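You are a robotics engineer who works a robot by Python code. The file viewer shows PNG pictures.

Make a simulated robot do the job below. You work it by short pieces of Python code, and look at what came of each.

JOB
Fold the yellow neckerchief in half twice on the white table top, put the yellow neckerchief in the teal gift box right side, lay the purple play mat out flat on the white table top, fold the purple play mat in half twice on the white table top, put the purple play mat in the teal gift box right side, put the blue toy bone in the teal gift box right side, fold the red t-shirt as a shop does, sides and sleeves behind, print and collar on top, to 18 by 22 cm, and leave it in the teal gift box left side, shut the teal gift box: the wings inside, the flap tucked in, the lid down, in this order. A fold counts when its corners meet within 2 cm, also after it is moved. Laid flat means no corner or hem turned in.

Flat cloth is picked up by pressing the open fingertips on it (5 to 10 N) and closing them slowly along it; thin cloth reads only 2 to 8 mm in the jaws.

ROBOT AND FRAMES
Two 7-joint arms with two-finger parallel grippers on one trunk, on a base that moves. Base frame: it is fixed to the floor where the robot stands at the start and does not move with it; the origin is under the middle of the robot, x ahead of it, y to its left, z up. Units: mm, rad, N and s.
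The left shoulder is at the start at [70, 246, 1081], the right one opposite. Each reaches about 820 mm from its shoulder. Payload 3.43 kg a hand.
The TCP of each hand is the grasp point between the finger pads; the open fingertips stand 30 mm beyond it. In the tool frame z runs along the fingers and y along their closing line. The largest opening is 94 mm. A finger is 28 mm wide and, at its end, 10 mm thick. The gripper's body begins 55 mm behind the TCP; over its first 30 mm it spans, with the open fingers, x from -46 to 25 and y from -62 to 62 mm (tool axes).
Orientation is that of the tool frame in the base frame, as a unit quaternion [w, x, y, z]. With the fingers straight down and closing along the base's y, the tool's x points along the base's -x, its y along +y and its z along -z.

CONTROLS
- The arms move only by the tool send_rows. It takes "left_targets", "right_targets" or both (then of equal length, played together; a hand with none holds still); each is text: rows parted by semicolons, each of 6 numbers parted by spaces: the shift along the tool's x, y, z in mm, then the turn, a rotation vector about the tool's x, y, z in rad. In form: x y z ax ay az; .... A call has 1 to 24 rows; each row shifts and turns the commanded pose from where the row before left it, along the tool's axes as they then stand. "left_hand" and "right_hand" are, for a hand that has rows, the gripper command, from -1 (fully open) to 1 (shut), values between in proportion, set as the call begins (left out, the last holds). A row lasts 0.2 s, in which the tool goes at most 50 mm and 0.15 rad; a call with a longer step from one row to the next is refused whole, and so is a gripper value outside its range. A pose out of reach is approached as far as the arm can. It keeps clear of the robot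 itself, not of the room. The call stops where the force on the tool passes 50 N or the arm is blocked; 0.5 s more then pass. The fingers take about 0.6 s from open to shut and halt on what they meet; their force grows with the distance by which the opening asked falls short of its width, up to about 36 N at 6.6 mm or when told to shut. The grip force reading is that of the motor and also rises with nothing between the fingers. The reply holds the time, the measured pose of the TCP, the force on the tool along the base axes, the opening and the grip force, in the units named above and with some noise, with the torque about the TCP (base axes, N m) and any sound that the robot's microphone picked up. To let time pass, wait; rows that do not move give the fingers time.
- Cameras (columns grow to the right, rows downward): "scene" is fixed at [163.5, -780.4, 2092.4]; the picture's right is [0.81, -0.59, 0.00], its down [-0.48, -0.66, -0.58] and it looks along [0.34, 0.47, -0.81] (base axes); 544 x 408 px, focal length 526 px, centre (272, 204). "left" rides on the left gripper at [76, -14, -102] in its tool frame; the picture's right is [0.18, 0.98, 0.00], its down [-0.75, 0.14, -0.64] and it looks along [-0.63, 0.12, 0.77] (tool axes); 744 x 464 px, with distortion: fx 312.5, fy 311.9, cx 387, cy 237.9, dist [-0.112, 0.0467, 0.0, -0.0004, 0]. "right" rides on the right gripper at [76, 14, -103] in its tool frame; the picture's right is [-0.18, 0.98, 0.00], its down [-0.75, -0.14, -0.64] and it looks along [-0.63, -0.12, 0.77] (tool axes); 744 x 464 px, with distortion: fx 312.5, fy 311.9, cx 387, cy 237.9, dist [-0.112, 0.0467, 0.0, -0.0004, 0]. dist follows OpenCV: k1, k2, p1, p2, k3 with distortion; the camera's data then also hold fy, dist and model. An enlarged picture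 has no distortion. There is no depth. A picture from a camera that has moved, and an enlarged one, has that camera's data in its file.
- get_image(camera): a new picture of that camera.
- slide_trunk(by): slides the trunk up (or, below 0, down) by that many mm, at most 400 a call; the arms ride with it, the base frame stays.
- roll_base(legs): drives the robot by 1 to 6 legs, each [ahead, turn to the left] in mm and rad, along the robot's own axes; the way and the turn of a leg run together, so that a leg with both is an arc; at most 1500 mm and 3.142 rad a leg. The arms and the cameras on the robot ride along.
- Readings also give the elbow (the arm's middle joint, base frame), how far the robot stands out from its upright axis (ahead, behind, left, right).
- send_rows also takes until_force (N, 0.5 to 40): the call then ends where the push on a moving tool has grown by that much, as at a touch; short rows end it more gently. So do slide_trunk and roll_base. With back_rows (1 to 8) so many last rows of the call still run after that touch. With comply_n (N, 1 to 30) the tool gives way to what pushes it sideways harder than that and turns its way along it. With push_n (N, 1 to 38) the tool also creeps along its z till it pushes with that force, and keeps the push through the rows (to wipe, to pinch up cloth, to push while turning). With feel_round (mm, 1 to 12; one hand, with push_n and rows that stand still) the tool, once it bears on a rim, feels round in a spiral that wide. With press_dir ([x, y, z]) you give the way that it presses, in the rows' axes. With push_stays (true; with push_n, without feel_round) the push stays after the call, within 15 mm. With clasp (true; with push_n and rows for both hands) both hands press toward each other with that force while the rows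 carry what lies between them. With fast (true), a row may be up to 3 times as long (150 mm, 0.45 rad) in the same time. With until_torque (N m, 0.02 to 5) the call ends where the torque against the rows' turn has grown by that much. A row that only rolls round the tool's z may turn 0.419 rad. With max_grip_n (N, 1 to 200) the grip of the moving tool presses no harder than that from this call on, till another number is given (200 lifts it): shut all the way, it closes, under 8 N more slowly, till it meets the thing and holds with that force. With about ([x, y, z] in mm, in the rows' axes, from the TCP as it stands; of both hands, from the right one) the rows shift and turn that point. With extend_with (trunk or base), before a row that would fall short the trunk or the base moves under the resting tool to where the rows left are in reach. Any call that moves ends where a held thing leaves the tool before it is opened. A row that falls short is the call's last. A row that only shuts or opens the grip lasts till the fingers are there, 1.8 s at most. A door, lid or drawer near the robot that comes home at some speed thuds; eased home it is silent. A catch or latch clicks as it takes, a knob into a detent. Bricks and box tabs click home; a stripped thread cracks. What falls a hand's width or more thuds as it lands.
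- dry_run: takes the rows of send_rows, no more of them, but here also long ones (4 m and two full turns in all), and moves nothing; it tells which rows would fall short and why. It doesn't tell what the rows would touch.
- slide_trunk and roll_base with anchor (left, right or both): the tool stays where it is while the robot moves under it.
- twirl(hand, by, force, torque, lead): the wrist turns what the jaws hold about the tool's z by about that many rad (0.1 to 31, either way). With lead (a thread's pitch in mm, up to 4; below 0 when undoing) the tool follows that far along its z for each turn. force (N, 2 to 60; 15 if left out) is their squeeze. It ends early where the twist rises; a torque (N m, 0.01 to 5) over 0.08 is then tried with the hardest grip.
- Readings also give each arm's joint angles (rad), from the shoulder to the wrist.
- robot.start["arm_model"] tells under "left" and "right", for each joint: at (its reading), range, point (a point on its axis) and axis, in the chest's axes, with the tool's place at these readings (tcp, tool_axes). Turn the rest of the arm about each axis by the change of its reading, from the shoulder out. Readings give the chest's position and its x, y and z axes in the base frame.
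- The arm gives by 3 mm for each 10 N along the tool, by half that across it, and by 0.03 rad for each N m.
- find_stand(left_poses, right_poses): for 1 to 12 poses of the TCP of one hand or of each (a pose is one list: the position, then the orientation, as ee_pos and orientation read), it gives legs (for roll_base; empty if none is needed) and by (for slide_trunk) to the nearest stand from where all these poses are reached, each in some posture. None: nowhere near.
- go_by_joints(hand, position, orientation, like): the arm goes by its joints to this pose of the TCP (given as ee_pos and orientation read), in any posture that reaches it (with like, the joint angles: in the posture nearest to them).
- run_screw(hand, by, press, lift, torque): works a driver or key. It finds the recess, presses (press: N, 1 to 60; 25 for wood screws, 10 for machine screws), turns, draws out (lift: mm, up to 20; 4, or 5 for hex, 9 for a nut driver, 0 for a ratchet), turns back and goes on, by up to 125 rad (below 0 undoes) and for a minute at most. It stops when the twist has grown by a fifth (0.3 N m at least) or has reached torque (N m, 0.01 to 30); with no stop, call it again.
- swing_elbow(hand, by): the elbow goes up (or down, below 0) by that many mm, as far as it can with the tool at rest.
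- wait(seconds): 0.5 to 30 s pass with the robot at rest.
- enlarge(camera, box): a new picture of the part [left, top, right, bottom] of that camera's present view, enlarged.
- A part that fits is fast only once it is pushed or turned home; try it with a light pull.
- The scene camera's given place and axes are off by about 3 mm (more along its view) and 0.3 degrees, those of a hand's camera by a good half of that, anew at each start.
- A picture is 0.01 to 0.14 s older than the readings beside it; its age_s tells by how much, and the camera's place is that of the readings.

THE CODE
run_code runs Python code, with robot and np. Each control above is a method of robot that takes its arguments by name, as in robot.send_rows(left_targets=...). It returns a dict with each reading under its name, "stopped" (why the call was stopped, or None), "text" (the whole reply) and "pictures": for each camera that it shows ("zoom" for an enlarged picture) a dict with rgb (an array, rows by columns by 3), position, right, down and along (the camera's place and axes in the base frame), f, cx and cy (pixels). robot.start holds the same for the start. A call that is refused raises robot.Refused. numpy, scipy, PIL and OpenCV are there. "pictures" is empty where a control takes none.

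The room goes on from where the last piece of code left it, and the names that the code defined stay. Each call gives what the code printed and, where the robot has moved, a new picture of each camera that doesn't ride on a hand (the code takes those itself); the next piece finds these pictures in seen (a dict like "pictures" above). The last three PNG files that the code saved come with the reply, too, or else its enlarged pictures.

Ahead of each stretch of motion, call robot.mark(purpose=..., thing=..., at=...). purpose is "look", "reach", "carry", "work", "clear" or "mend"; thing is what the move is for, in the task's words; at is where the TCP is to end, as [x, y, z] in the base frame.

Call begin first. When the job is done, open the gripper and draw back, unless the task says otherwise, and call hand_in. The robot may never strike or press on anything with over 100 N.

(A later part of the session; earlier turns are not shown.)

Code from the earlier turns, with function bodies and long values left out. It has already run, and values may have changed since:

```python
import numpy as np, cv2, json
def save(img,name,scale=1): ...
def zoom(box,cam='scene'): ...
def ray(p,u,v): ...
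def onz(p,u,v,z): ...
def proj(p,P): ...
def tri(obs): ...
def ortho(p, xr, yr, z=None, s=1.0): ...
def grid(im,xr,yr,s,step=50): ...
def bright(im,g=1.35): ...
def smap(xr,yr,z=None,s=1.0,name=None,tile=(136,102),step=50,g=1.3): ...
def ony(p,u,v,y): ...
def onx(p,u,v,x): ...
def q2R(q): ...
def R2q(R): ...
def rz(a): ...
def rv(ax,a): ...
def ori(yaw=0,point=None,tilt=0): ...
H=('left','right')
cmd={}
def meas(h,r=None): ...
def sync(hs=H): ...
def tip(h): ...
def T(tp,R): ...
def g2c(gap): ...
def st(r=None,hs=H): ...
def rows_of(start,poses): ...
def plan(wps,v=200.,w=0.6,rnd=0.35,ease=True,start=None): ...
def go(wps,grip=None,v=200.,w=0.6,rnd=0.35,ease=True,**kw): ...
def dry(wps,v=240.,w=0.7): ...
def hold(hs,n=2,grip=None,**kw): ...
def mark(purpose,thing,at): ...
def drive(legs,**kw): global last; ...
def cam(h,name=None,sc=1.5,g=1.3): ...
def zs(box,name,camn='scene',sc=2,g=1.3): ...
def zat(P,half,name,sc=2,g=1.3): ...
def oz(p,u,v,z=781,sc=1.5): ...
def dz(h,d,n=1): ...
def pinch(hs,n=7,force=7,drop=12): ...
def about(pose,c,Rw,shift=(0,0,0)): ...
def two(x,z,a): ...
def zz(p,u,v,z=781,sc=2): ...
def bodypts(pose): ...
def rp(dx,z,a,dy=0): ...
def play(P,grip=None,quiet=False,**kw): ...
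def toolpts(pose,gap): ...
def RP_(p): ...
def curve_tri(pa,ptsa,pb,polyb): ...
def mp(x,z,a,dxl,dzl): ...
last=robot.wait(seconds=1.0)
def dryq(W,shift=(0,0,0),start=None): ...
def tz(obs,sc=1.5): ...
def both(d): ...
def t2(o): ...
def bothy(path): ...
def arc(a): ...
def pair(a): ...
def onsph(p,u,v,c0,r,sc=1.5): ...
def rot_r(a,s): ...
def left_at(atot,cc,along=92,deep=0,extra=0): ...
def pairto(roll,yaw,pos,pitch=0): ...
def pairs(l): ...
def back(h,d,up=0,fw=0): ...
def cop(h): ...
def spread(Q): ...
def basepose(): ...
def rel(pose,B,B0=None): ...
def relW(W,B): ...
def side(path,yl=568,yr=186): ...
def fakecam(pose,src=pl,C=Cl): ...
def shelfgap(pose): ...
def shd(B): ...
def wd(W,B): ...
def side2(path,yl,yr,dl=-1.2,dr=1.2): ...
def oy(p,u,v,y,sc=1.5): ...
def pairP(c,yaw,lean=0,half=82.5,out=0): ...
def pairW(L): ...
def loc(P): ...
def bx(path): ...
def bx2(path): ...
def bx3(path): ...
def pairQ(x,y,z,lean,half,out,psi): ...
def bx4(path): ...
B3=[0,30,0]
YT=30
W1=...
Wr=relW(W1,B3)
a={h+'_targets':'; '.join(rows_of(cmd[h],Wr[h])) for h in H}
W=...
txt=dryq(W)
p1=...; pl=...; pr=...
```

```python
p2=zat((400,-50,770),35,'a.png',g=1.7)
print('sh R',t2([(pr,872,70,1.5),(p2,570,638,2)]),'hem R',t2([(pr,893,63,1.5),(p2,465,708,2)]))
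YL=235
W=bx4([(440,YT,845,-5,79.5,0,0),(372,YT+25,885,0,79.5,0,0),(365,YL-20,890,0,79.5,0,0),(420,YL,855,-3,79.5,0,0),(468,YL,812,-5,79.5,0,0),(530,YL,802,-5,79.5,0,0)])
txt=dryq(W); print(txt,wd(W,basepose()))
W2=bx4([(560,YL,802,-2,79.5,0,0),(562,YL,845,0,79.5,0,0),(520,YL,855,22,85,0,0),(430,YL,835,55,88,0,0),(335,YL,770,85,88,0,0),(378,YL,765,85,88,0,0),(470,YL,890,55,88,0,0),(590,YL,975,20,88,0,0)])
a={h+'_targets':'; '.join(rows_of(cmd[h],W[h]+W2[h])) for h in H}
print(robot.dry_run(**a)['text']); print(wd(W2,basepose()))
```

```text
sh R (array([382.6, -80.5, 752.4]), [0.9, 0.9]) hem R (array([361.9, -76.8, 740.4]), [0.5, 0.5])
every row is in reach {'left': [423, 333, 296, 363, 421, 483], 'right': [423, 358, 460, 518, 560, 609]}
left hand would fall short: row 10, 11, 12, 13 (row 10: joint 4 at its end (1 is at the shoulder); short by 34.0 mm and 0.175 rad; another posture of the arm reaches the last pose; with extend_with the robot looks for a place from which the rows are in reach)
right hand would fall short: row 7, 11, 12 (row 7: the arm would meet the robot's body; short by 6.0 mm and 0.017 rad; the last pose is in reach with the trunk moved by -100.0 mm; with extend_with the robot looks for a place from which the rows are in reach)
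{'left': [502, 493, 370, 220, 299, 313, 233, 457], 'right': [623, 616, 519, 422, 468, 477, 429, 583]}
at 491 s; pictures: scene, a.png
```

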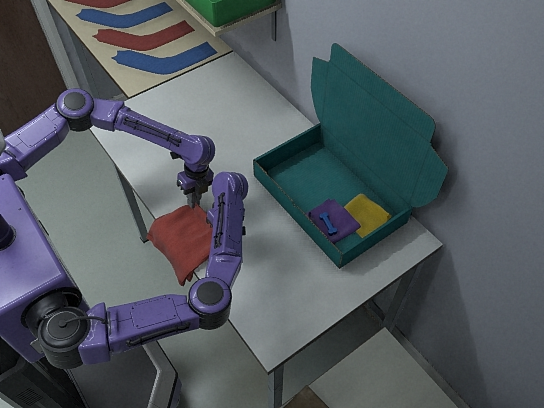

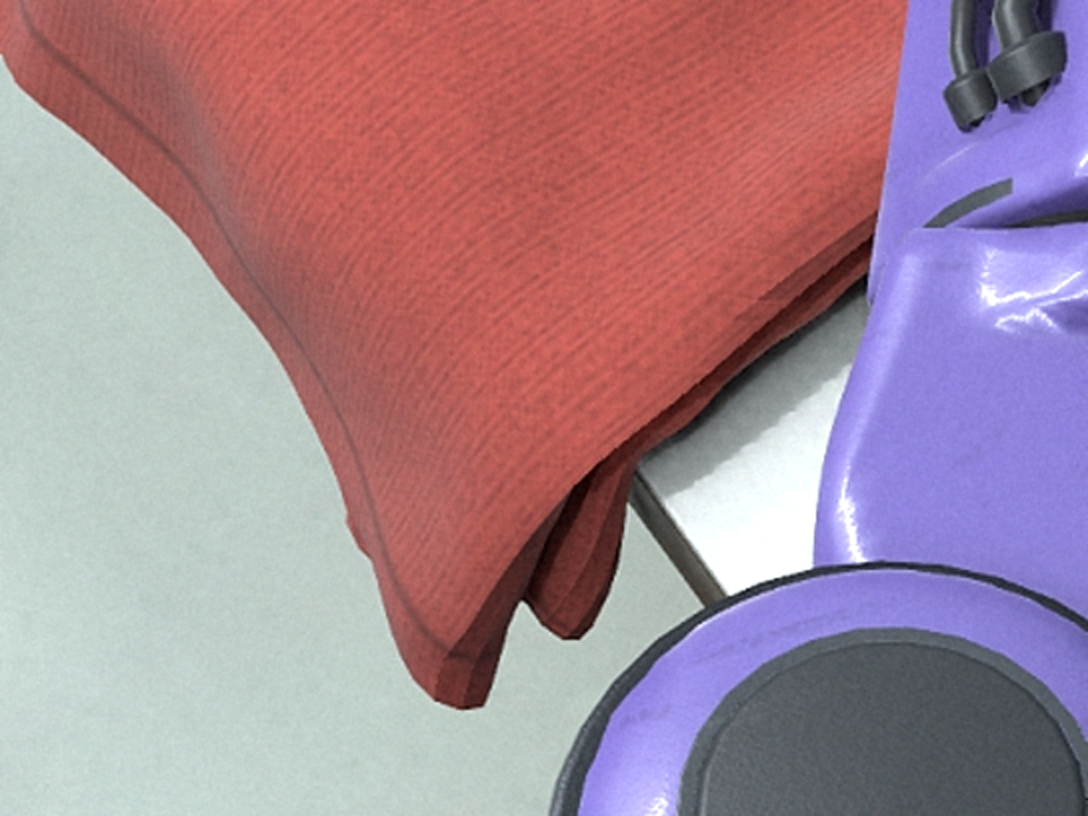

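```python
def dryall(Ws):
    Wt={h:sum([W[h] for W in Ws],[]) for h in H}
    a={h+'_targets':'; '.join(rows_of(cmd[h],Wt[h])) for h in H}
    return robot.dry_run(**a)['text']
for B in ([0,30,28],[0,30,34]):
    Wa_=bx4([(350,YL,890,0,79.5,0,0),(420,YL,855,-3,79.5,0,0),(468,YL,812,-5,79.5,0,0),(545,YL,802,-5,79.5,0,0),(548,YL,845,0,79.5,0,0),(515,YL,850,25,85,0,0),(430,YL,830,58,88,0,0),(335,YL,770,85,88,0,0),(378,YL,765,85,88,0,0),(475,YL,890,50,88,0,0),(590,YL,975,15,88,0,0)])
    print(B,dryall([relW(Wa_,B)])); print(wd(Wa_,B))
    for L in (250,300):
        B4=[B[0]+L*np.cos(np.radians(B[2])),B[1]+L*np.sin(np.radians(B[2])),B[2]]
        Wb_=bx4([(700,YL,920,0,88,0,0),(800,YL,805,-15,88,0,0),(785,YL,785,0,80,0,0),(600,YL,975,0,80,0,0)])
        print('  ',np.round(B4),wd(Wb_,B4),[round(shelfgap(q)) for q in Wb_['left']])
```

```text
[0, 30, 28] right hand would fall short: row 8, 9 (row 8: joint 2, 6 at its end (1 is at the shoulder); short by 29.0 mm and 0.105 rad; another posture of the arm reaches the last pose; with extend_with the robot looks for a place from which the rows are in reach)
{'left': [406, 486, 544, 621, 602, 478, 328, 340, 367, 366, 597], 'right': [355, 400, 441, 499, 483, 391, 336, 423, 423, 331, 478]}
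   [221. 147.  28.] {'left': [541, 696, 628, 455], 'right': [358, 498, 438, 301]} [57, 42, 58, 144]
   [265. 171.  28.] {'left': [501, 656, 588, 418], 'right': [309, 449, 389, 257]} [57, 42, 58, 144]
[0, 30, 34] left hand would fall short: row 4, 8, 9, 10 (row 4: joint 2 at its end (1 is at the shoulder); short by 21.0 mm and 0.017 rad; no clear posture reaches the last pose from here; it does with the base 200.0 mm ahead and 0.0 to the left; with extend_with the robot looks for a place from which the rows are in reach)
right hand would fall short: row 8, 9 (row 8: the arm would meet the robot's body; short by 41.0 mm and 0.157 rad; another posture of the arm reaches the last pose; with extend_with the robot looks for a place from which the rows are in reach)
{'left': [432, 512, 570, 647, 629, 504, 353, 354, 383, 392, 623], 'right': [330, 374, 414, 472, 456, 365, 315, 413, 410, 306, 452]}
   [207. 170.  34.] {'left': [582, 737, 668, 495], 'right': [334, 479, 417, 272]} [57, 42, 58, 144]
   [249. 198.  34.] {'left': [546, 700, 633, 463], 'right': [286, 432, 369, 228]} [57, 42, 58, 144]
at 491 s; pictures: scene
```

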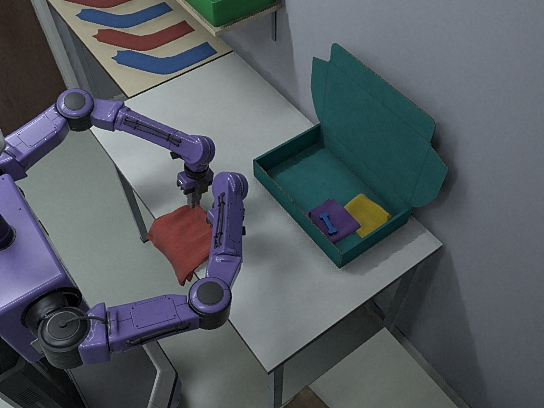

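```python
for B in ([0,30,12],[0,30,15],[0,30,18]):
    Wa_=bx4([(350,YL,890,0,79.5,0,0),(420,YL,855,-3,79.5,0,0),(468,YL,812,-5,79.5,0,0),(545,YL,802,-5,79.5,0,0),(548,YL,845,0,79.5,0,0),(515,YL,850,25,85,0,0),(430,YL,825,58,88,0,0),(340,YL,770,80,88,0,0),(378,YL,765,80,88,0,0),(485,YL,890,45,88,0,0),(590,YL,975,15,88,0,0)])
    print(B,dryall([relW(Wa_,B)])); print(wd(Wa_,B))
    for L in (280,):
        B4=[B[0]+L*np.cos(np.radians(B[2])),B[1]+L*np.sin(np.radians(B[2])),B[2]]
        Wb_=bx4([(590,YL,975,15,88,0,0),(700,YL,920,0,88,0,0),(800,YL,805,-15,88,0,0),(785,YL,785,0,80,0,0),(600,YL,975,0,80,0,0)])
        print('  ',np.round(B4),wd(Wb_,B4),dryall([relW(Wb_,B4)]))
```

```text
[0, 30, 12] every row is in reach
{'left': [335, 415, 473, 550, 531, 407, 268, 295, 315, 316, 527], 'right': [421, 470, 511, 569, 554, 460, 390, 438, 443, 403, 547]}
   [274.  88.  12.] {'left': [265, 413, 569, 500, 330], 'right': [334, 422, 547, 494, 376]} every row is in reach
[0, 30, 15] every row is in reach
{'left': [348, 428, 486, 564, 545, 420, 279, 300, 321, 329, 541], 'right': [409, 457, 498, 556, 541, 448, 381, 433, 437, 392, 534]}
   [270. 102.  15.] {'left': [281, 431, 587, 518, 347], 'right': [313, 402, 530, 476, 355]} every row is in reach
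[0, 30, 18] right hand would fall short: row 8 (row 8: joint 2, 6 at its end (1 is at the shoulder); short by 20.0 mm and 0.07 rad; another posture of the arm reaches the last pose; with extend_with the robot looks for a place from which the rows are in reach)
{'left': [361, 441, 499, 577, 558, 433, 291, 305, 328, 342, 554], 'right': [397, 444, 485, 543, 527, 435, 371, 428, 431, 380, 521]}
   [266. 117.  18.] {'left': [300, 449, 605, 536, 366], 'right': [292, 383, 513, 458, 335]} every row is in reach
at 491 s; pictures: scene
```

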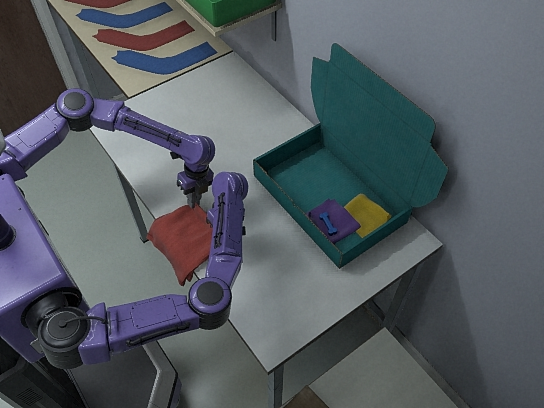

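```python
mark('mend','red t-shirt: move it where it can be opened',[525,YL,802])
drive([[0,0.23]],anchor='both')
print(basepose())
W=bx4([(440,YT,845,-5,79.5,0,0),(372,YT+30,888,0,79.5,0,0),(358,YL-5,892,0,79.5,0,0),(420,YL,855,-3,79.5,0,0),(468,YL,812,-5,79.5,0,0),(528,YL,802,-5,79.5,0,0)])
txt=dryq(W); print(txt)
if 'every row' in txt:
    go(W,v=[110,110,130,100,90,80])
    pl=cam('left','l.png',g=1.3); pr=cam('right','r.png',g=1.4)
    p1=zat((440,YL,790),50,'a.png',g=1.4)
```

```text
t 493.5 stopped None base [-0.9, 28.9, 0.23]
  left tip [521.1 109.5 802.4] z [-0.21, -0.0, -0.98] F [-0.3, 1.0, -0.4] gap 5.8 gf 33.5 dcmd [0. 0. 0.] elb [302.0, 307.0, 1082.0]
  right tip [520.7 -49.8 802.3] z [-0.21, -0.01, -0.98] F [0.9, 0.5, 0.0] gap 6.2 gf 32.1 dcmd [0. 0. 0.] elb [381.0, -327.0, 1046.0]
[ 0.2 29.6 13.2]
every row is in reach
t 500.3 stopped None base [-0.9, 28.9, 0.228]
  left tip [528.1 314.5 801.7] z [-0.08, -0.0, -1.0] F [-0.7, -0.2, 0.4] gap 6.0 gf 33.6 dcmd [ 0.  -0.1  0.3] elb [250.0, 453.0, 1099.0]
  right tip [528.2 155.6 802. ] z [-0.09, 0.0, -1.0] F [0.0, 0.3, 0.1] gap 6.2 gf 32.2 dcmd [-0.2 -0.1 -0. ] elb [409.0, -150.0, 1038.0]
at 501 s; pictures: scene, l.png, r.png, a.png
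```

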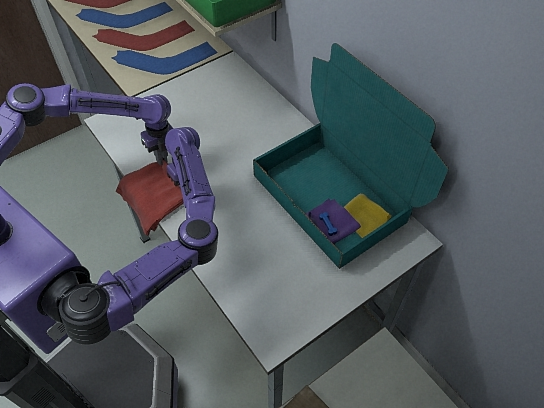

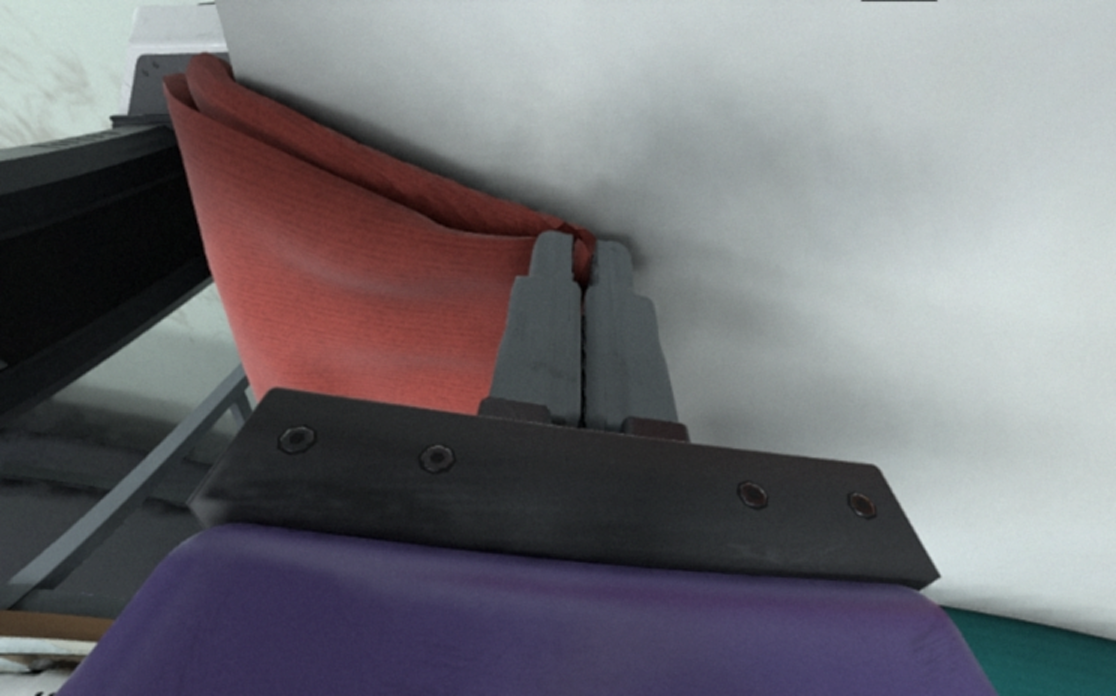

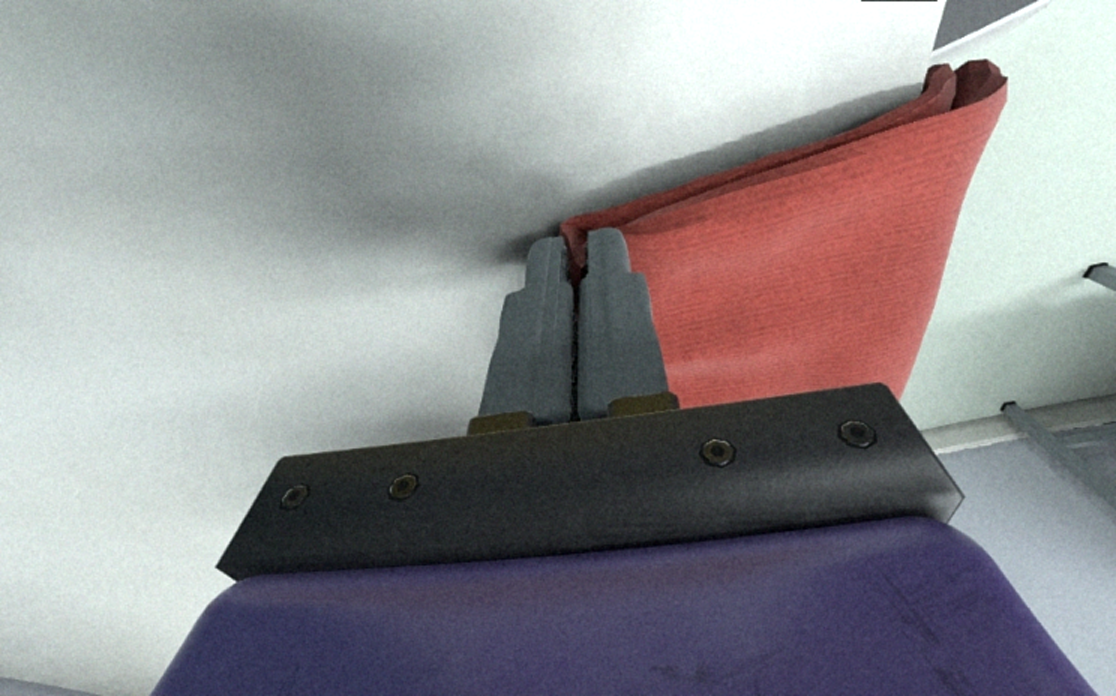

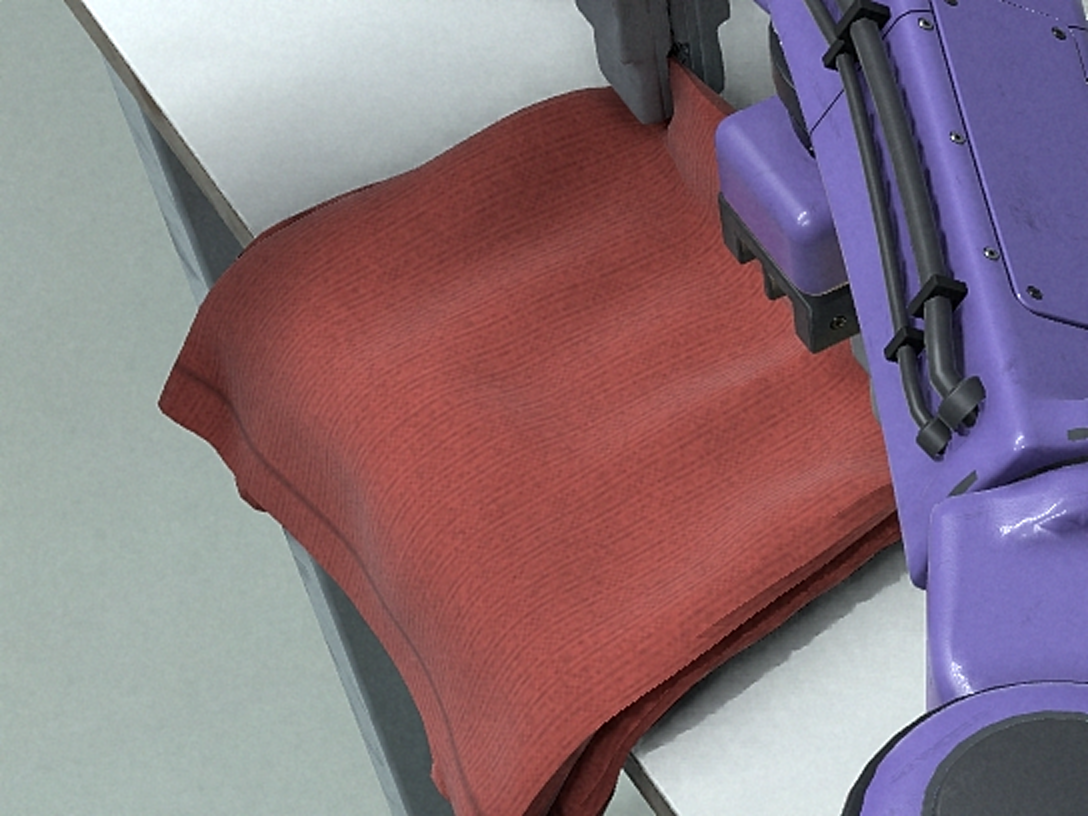

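```python
W=bx4([(547,YL,799,-6,79.5,0,0)])
txt=dryq(W); print(txt)
if 'every row' in txt:
    go(W,v=60)
    pl=cam('left',g=1.3); pr=cam('right',g=1.4)
    zl=zs([50,10,250,160],'z.png',camn='left',g=1.5); zr=zs([544,10,744,160],'z2.png',camn='right',g=1.6)
    p1=zat((400,YL-10,780),48,'a.png',g=1.6)
```

```text
every row is in reach
t 502.3 stopped None base [-0.9, 28.9, 0.228]
  left tip [547.4 314.7 798.6] z [-0.1, 0.0, -0.99] F [-0.4, -0.5, 0.4] gap 6.0 gf 33.8 dcmd [-0.4 -0.2  0.4] elb [264.0, 431.0, 1092.0]
  right tip [547.1 155.3 799.3] z [-0.1, 0.0, -1.0] F [0.0, -0.2, 0.5] gap 6.2 gf 31.5 dcmd [ 0.   0.2 -0.4] elb [406.0, -138.0, 1038.0]
at 502 s; pictures: scene, z.png, z2.png, a.png
```

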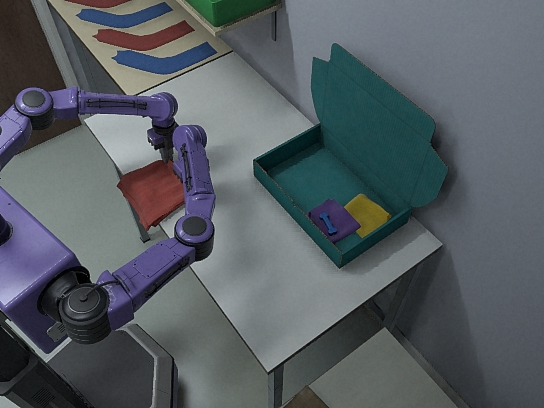

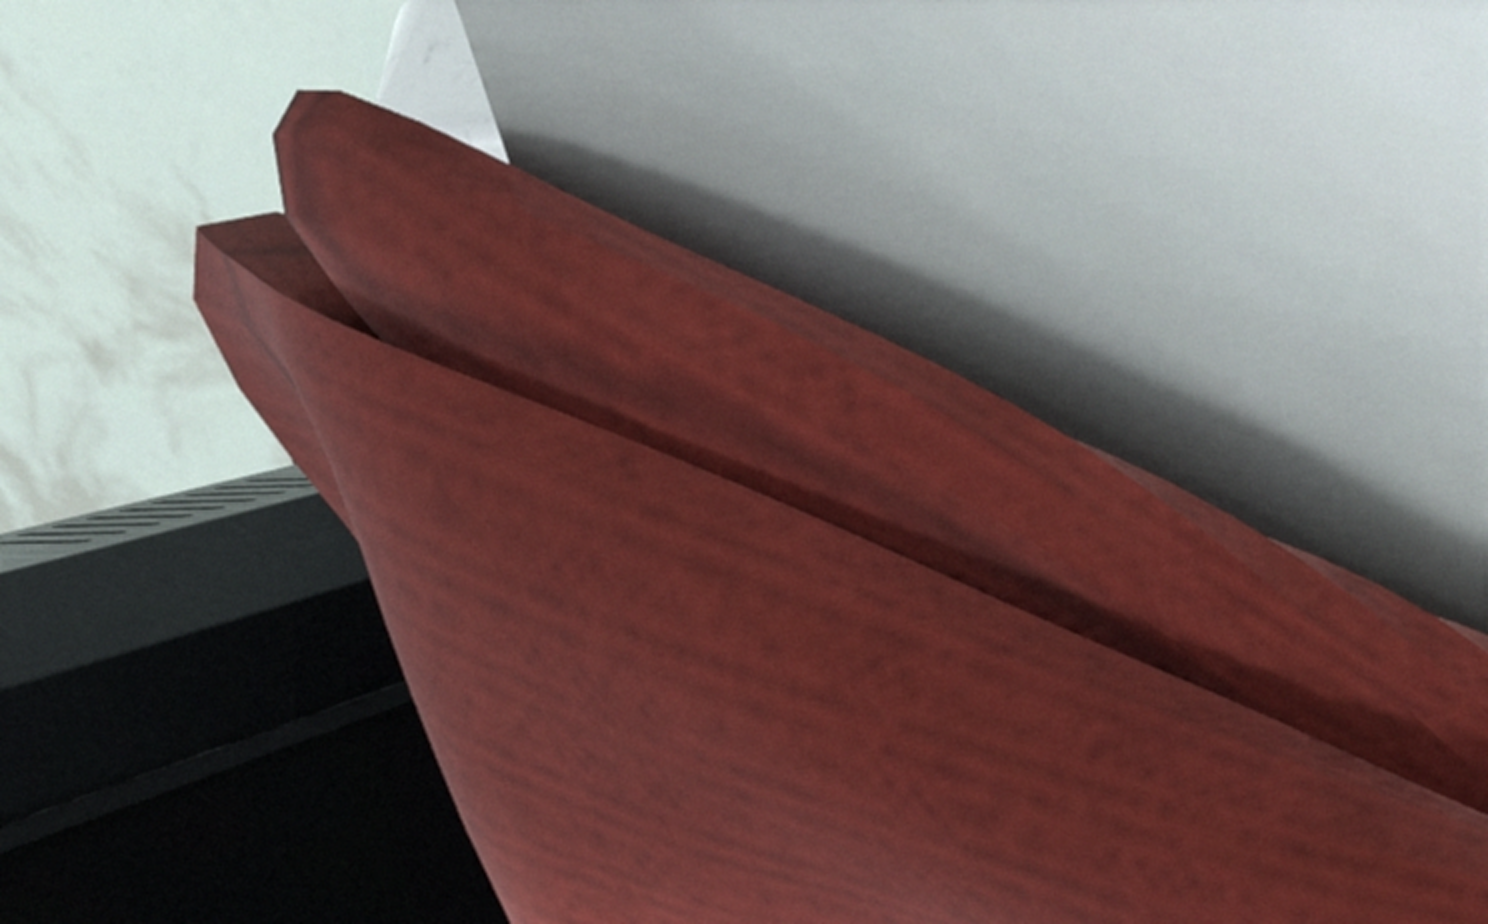

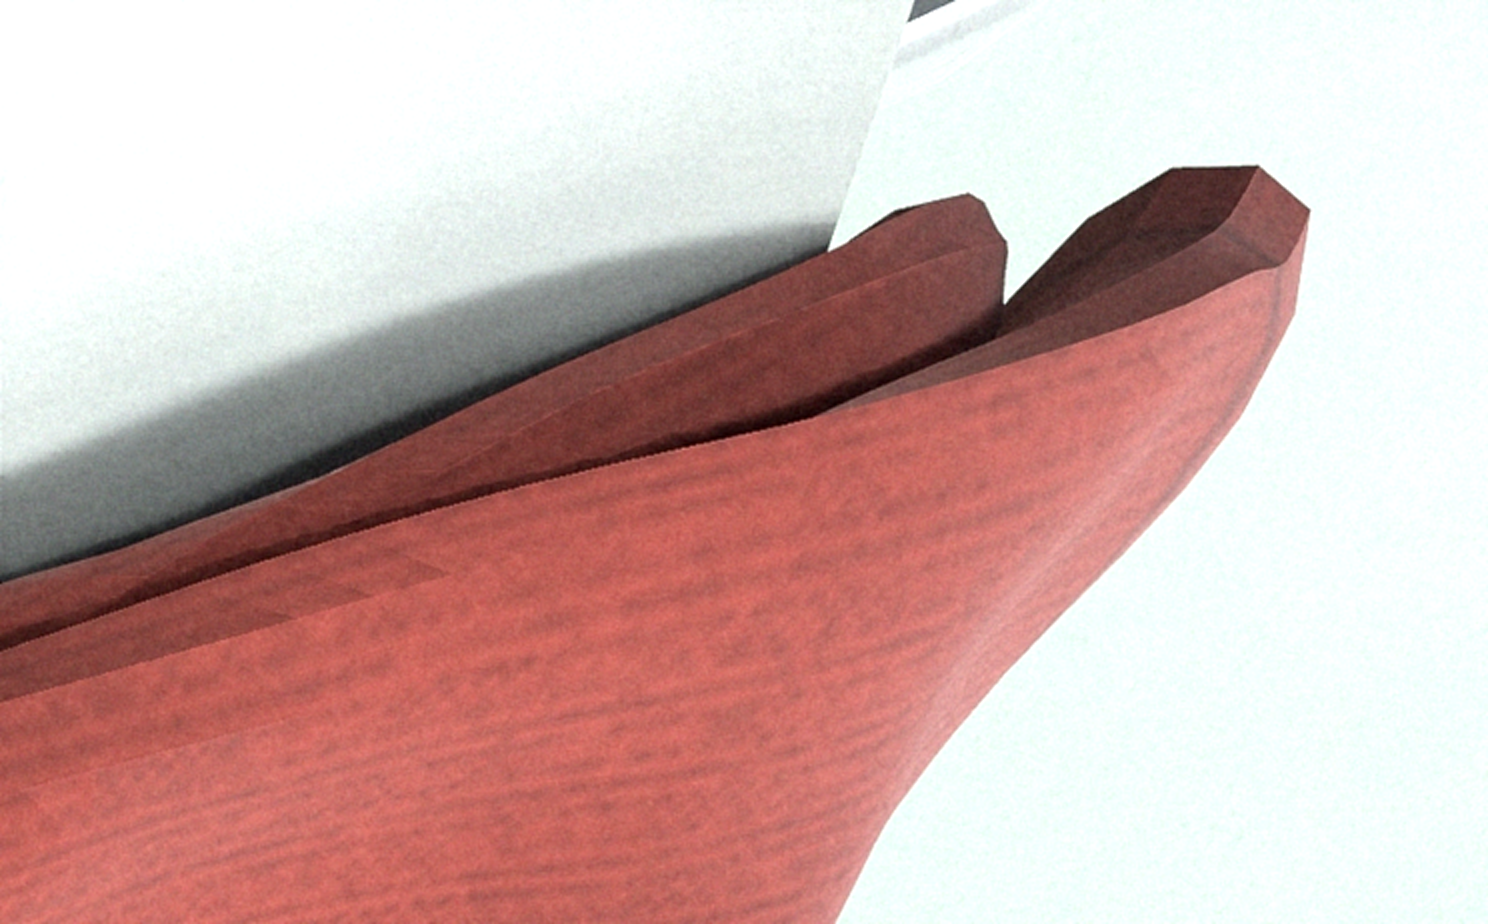

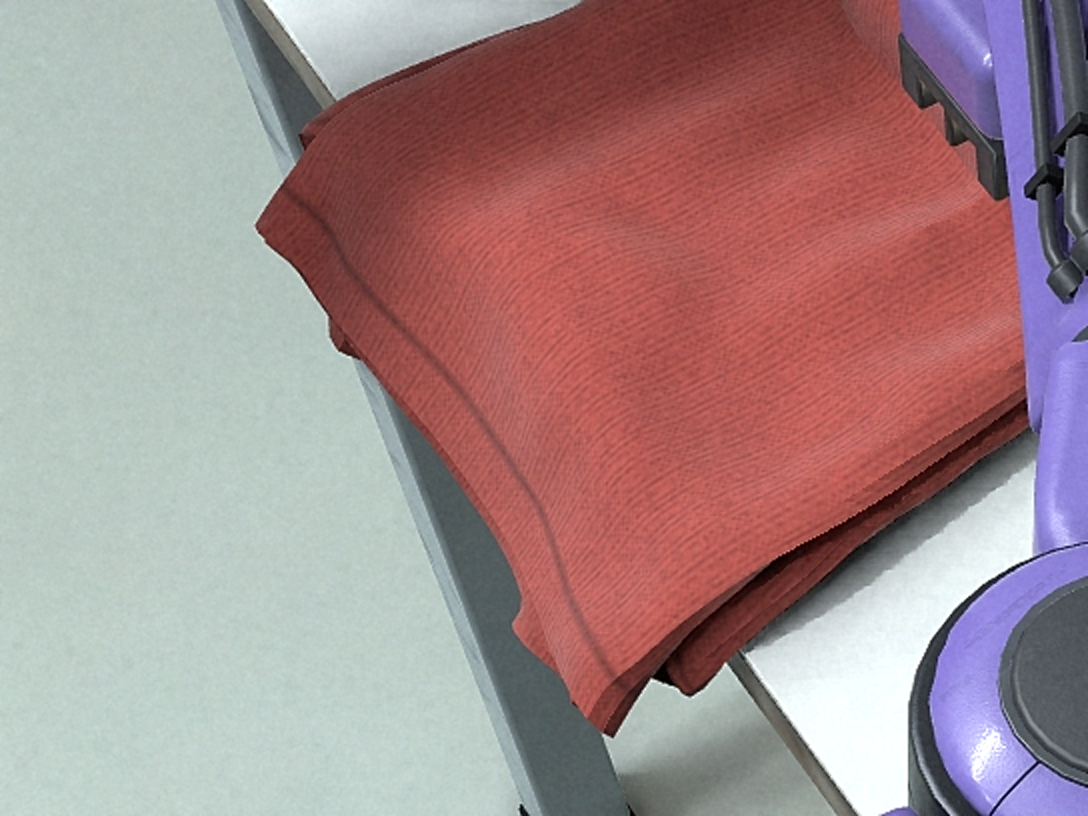

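```python
print(zl['rgb'].shape)
for nm,o in (('hem L',[(zl,198,228,2),(p1,257,227,2)]),('sh L',[(zl,298,92,2),(p1,300,135,2)]),('sh L b',[(zl,274,135,2),(p1,300,135,2)]),('hem R top',[(zr,1309,210,2),(p1,590,715,2)]),('hem R',[(zr,1258,166,2),(p1,612,737,2)]),('sh R',[(zr,968,194,2),(p1,690,694,2)])):
    print(nm,t2(o))
print('neck R',zz(p1,513,625,760),'neck L',zz(p1,333,345,760),'hem mid',zz(p1,470,490,780))
```

```text
(462, 744, 3)
hem L (array([366.8, 338.5, 769.7]), [0.3, 0.3])
sh L (array([390. , 353.3, 778.7]), [0.5, 0.5])
sh L b (array([389.6, 350.6, 781.7]), [0.6, 0.6])
hem R top (array([363.4, 130.8, 778.8]), [1.1, 1.1])
hem R (array([365.4, 126.5, 773.7]), [0.4, 0.4])
sh R (array([388.9, 125.1, 773.3]), [1.0, 1.0])
neck R [363.1 183.  760. ] neck L [366.6 296.7 760. ] hem mid [371.3 214.7 780. ]
at 502 s; pictures: none, as the robot has not moved
```

```python
YH=233
Wa_=bx4([(553,YL,845,0,82,0,0)])
Wb_=bx4([(490,YH,850,45,115,0,0),(415,YH,842,76,130,0,0),(342,YH,812,86,112,0,0),(340,YH,779,80,100,0,0)])
txt=dryall([Wa_,Wb_,bx4([(380,YH,778,80,100,0,0)])]); print(txt,wd(Wb_,basepose()))
for q in Wb_['left']+Wb_['right']:
    P=toolpts(q,50); m=P[:,0]>400; print(round(P[m,2].min()) if m.any() else None,end=' ')
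if 'every row' in txt:
    mark('mend','red t-shirt: let go of the fold',[553,YL,845])
    hold(H,3,grip={'left':20,'right':20},quiet=True)
    go(Wa_,v=110,quiet=True)
    mark('mend','red t-shirt: take the hem corners',[340,YH,779])
    go(Wb_,grip={'left':50,'right':50},v=150,w=0.6)
    pl=cam('left','l.png',g=1.4); pr=cam('right','r.png',g=1.5)
    p1=zat((420,YL,780),60,'a.png',g=1.5)
```

```text
right hand would fall short: row 4 (row 4: joint 5, 6 at its end (1 is at the shoulder); short by 5.0 mm and 0.017 rad; another posture of the arm reaches the last pose; with extend_with the robot looks for a place from which the rows are in reach) {'left': [336, 276, 282, 290], 'right': [383, 358, 404, 419]}
825 808 None None 825 808 None None
at 502 s; pictures: scene
```

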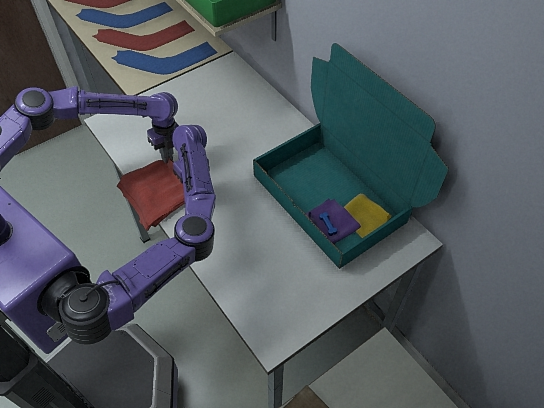

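```python
Wb_=bx4([(490,YH,850,45,115,2,0),(415,YH,842,74,130,5,0),(345,YH,808,81,114,6,0),(342,YH,779,80,102,6,0)])
txt=dryall([Wa_,Wb_,bx4([(380,YH,778,80,100,6,0)])]); print(txt,wd(Wb_,basepose()))
if 'every row' in txt:
    mark('mend','red t-shirt: let go of the fold',[553,YL,845])
    hold(H,3,grip={'left':20,'right':20},quiet=True)
    go(Wa_,v=110,quiet=True)
    mark('mend','red t-shirt: take the hem corners',[342,YH,779])
    go(Wb_,grip={'left':50,'right':50},v=150,w=0.6)
    pl=cam('left','l.png',g=1.4); pr=cam('right','r.png',g=1.5)
    p1=zat((420,YL,780),60,'a.png',g=1.5)
```

```text
every row is in reach {'left': [338, 279, 278, 296], 'right': [377, 339, 375, 400]}
t 515.3 stopped None base [-0.9, 28.9, 0.228]
  left tip [342.5 335.2 778.6] z [0.98, -0.1, -0.17] F [-0.3, -2.9, 4.2] gap 49.9 gf 0.1 dcmd [-0.5 -0.1  0.5] elb [230.0, 476.0, 1113.0]
  right tip [341.6 130.6 778.9] z [0.98, 0.11, -0.17] F [-2.9, 3.3, 2.4] gap 50.2 gf 0.1 dcmd [0.4 0.5 0.3] elb [303.0, -176.0, 854.0]
at 515 s; pictures: scene, l.png, r.png, a.png
```

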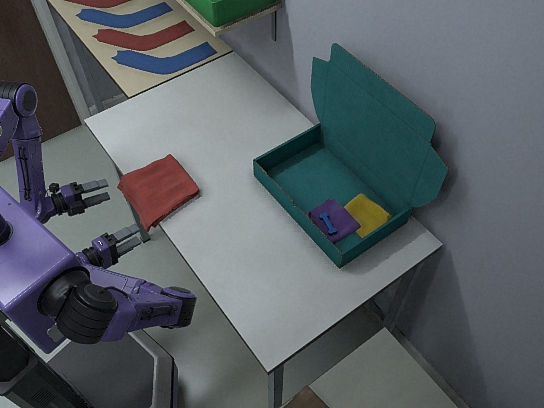

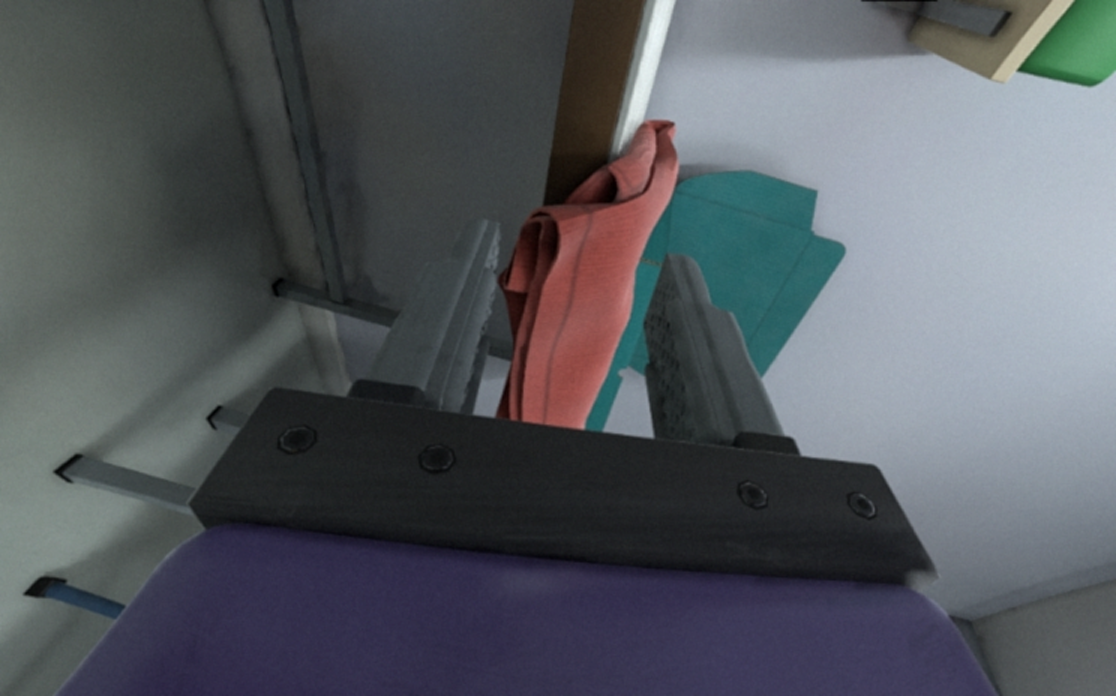

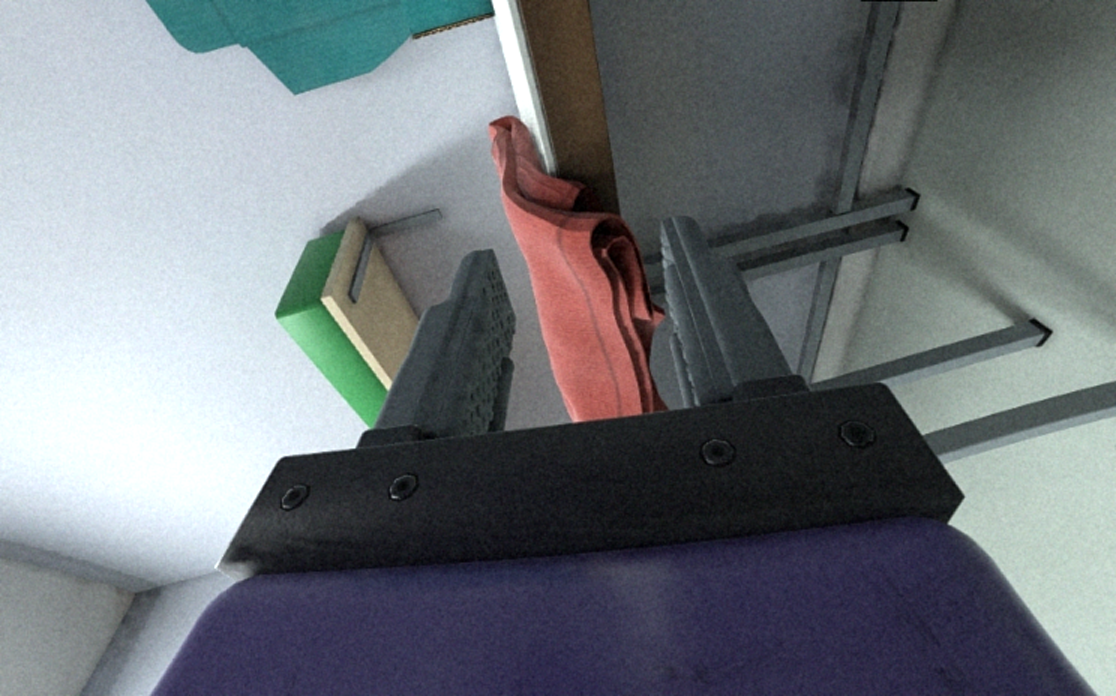

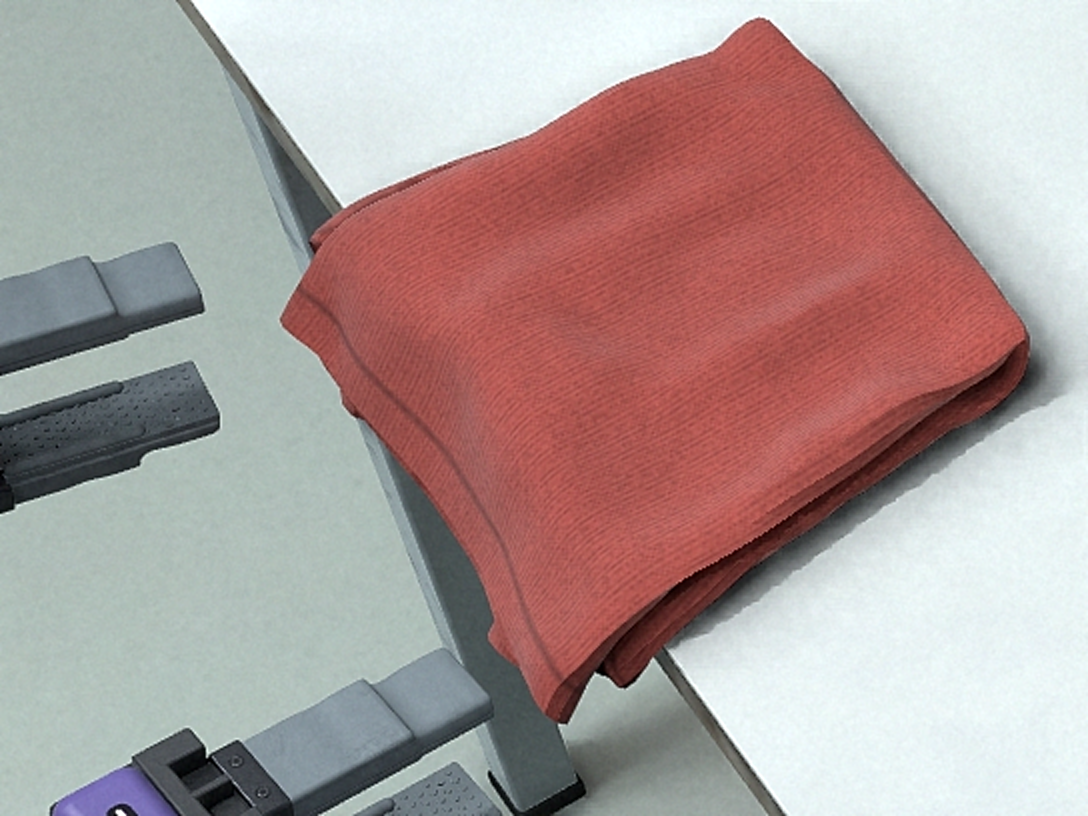

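```python
zl=zs([290,60,490,210],'z.png',camn='left',g=1.6); zr=zs([290,60,490,210],'z2.png',camn='right',g=1.7)
print('hem L',t2([(pl,548,209,1.5),(p1,281,321,2)]),'hem R',t2([(pr,612,215,1.5),(p1,565,722,2)]))
print('sh L',t2([(pl,612,170,1.5),(p1,310,240,2)]),'sh R',t2([(pr,583,186,1.5),(p1,622,686,2)]))
print('neck L',t2([(pl,499,278,1.5),(p1,343,402,2)]),'neck R',t2([(pr,664,313,1.5),(p1,488,635,2)]))
print(last['text'])
```

```text
hem L (array([366.8, 342.3, 759.5]), [0.5, 0.5]) hem R (array([367.6, 127.9, 763.3]), [2.5, 2.5])
sh L (array([388.2, 353.4, 777.6]), [0.1, 0.1]) sh R (array([388.6, 124.7, 769.5]), [2.9, 2.9])
neck L (array([369.2, 307. , 744.8]), [1.5, 1.5]) neck R (array([367. , 183.1, 747.9]), [4.6, 4.6])
t: 515.3
left_ee_pos: [313.1, 338.2, 783.7]
left_orientation: [0.482, 0.563, 0.517, 0.427]
left_wrist_force: [-0.3, -2.9, 4.2]
left_moment: [0.14, 0.45, 0.36]
left_finger_gap: 49.9
left_finger_force: 0.1
left_joint angles: [1.803, 0.483, -0.033, 2.347, -1.555, 2.178, -2.775]
left_elbow: [230.0, 476.0, 1113.0]
right_ee_pos: [312.2, 127.4, 783.9]
right_orientation: [-0.485, 0.563, -0.516, 0.426]
right_wrist_force: [-2.9, 3.3, 2.4]
right_moment: [-0.1, 0.27, -0.47]
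right_finger_gap: 50.2
right_finger_force: 0.1
right_joint angles: [0.696, 0.175, 1.23, 1.944, -2.625, -2.845, 1.438]
right_elbow: [303.0, -176.0, 854.0]
left joints allow a turn about the tool's z of: [0.175, -5.76]
right joints allow a turn about the tool's z of: [1.745, -4.363]
trunk travel left (down, up): [-663.0, 177.0]
robot x, y, heading: [-0.9, 28.9, 0.228]
stands out: [410.0, 270.0, 450.0, 340.0]
chest position: [0.1, 29.9, 1082.6]
chest axes: [[0.9738, 0.2275, 0.0], [-0.2275, 0.9738, 0.0], [0.0, 0.0, 1.0]]
at 515 s; pictures: z.png, z2.png
```

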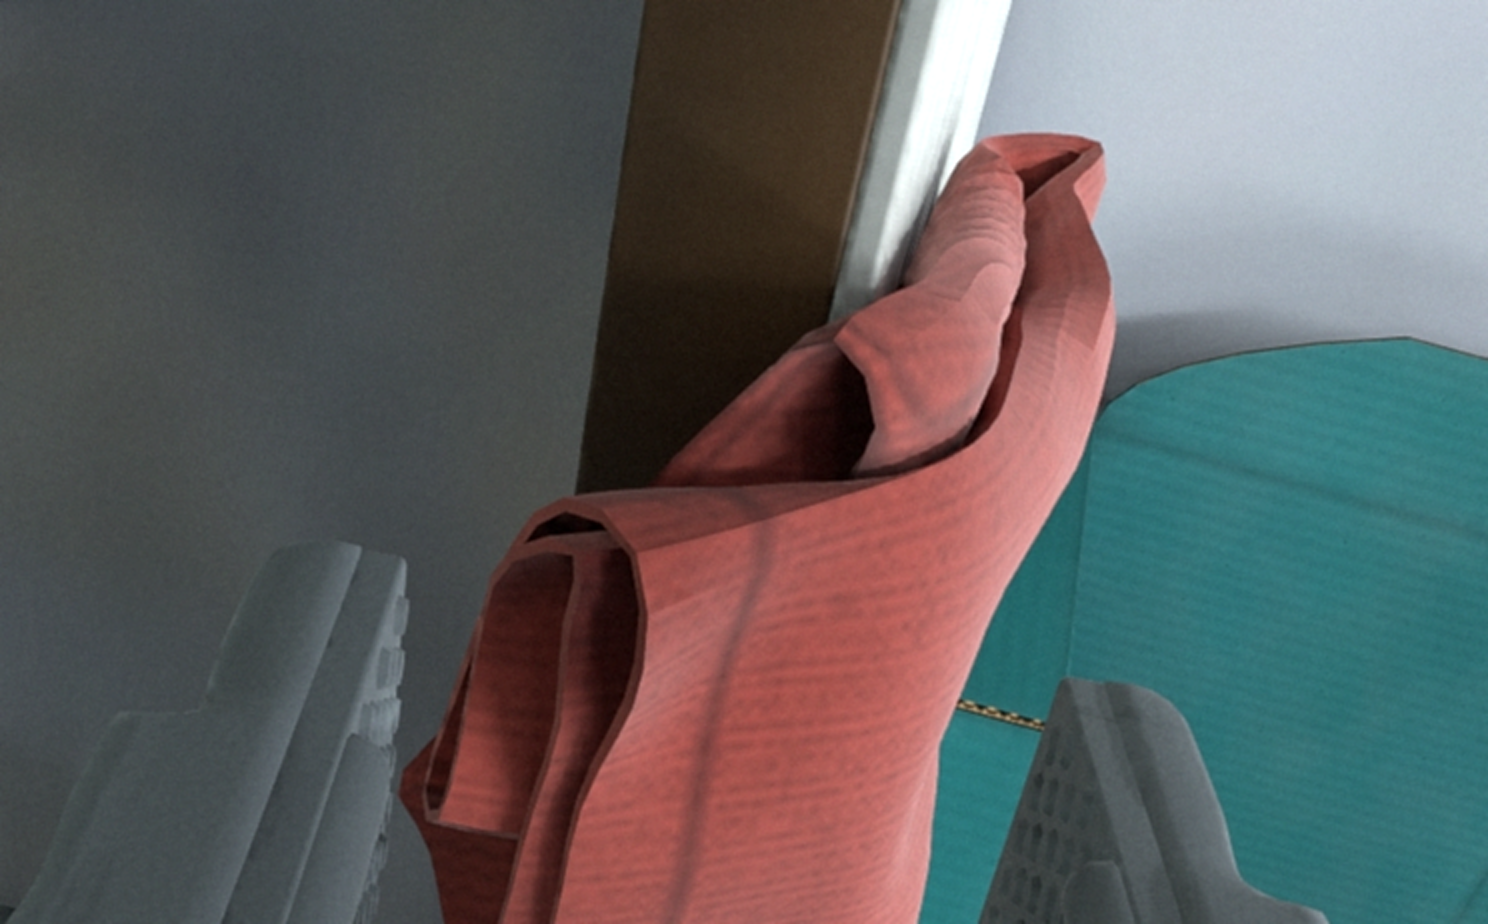

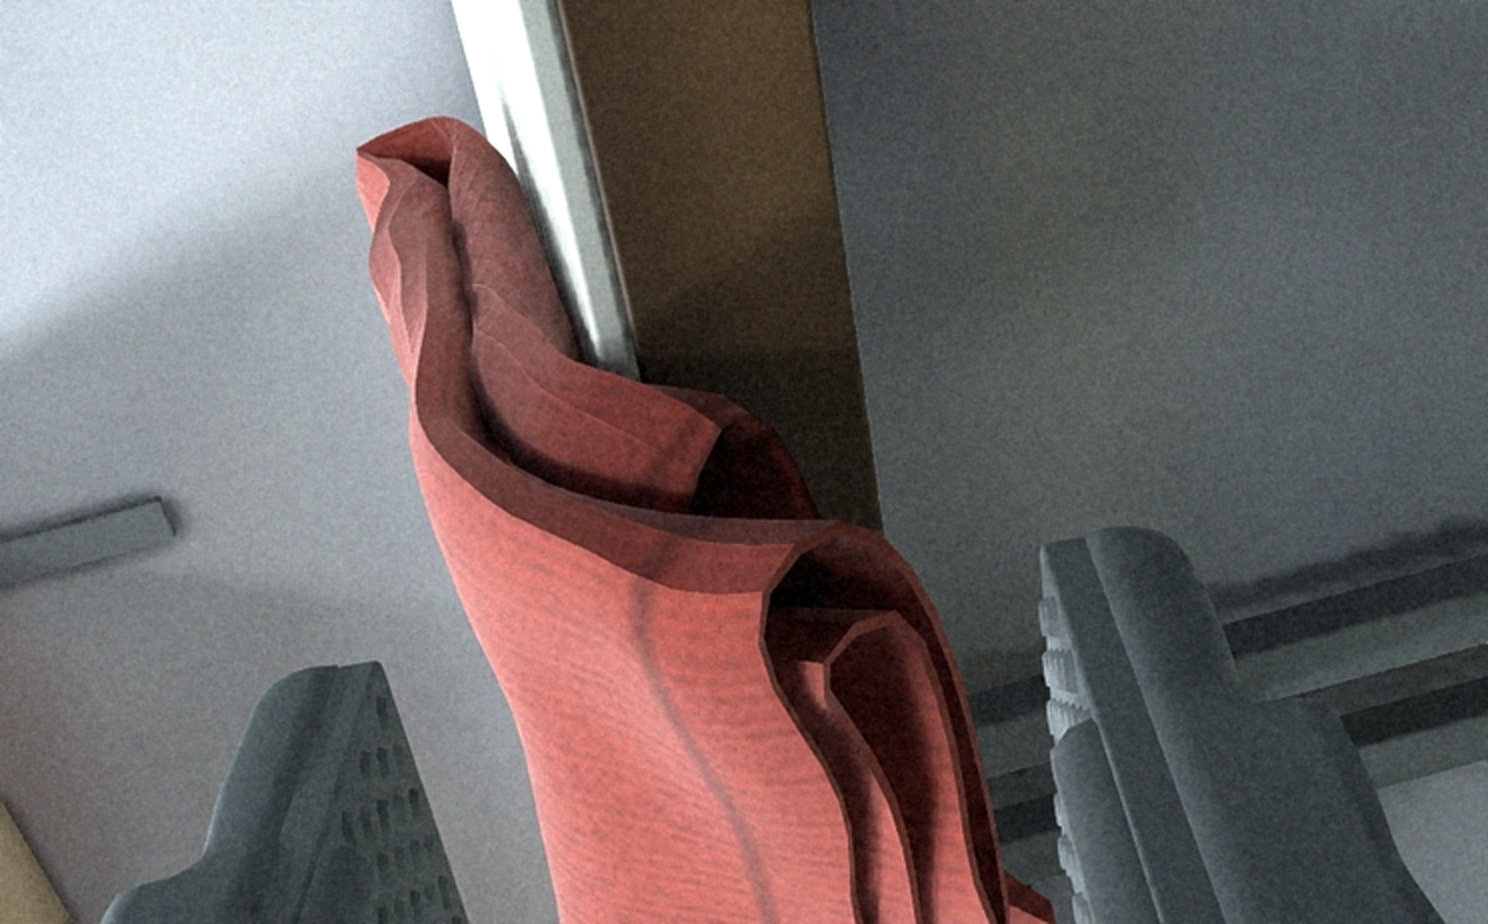

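```python
def two(xl,yl,zl,xr,yr,zr,lean,out=0,psi=0):
    a=pairQ(xl,yl,zl,lean,0,out,psi)[0]; b=pairQ(xr,yr,zr,lean,0,out,psi)[1]; return {'left':[a],'right':[b]}
def cat(*Ws): return {h:sum([W[h] for W in Ws],[]) for h in Ws[0]}
W=cat(two(355,338,765,355,137,767,80,6),two(377,337,765,378,139,767,80,6))
txt=dryq(W); print(txt)
if 'every row' in txt:
    mark('mend','red t-shirt: take the hem corners',[377,238,766])
    go(W,v=60)
    zl=zs([290,80,490,230],'z.png',camn='left',g=1.6); zr=zs([290,80,490,230],'z2.png',camn='right',g=1.7)
    p1=zat((400,YL,780),50,'a.png',g=1.5)
```

```text
every row is in reach
t 516.7 stopped None base [-0.9, 28.9, 0.228]
  left tip [377.5 337.3 764.5] z [0.98, -0.1, -0.17] F [-0.9, -2.7, 3.8] gap 49.9 gf 0.1 dcmd [-0.5 -0.2  0.6] elb [244.0, 459.0, 1112.0]
  right tip [378.  138.5 766.8] z [0.98, 0.11, -0.17] F [-2.9, 3.5, 1.7] gap 50.2 gf 0.1 dcmd [0.  0.6 0.3] elb [329.0, -167.0, 878.0]
at 517 s; pictures: scene, z.png, z2.png, a.png
```

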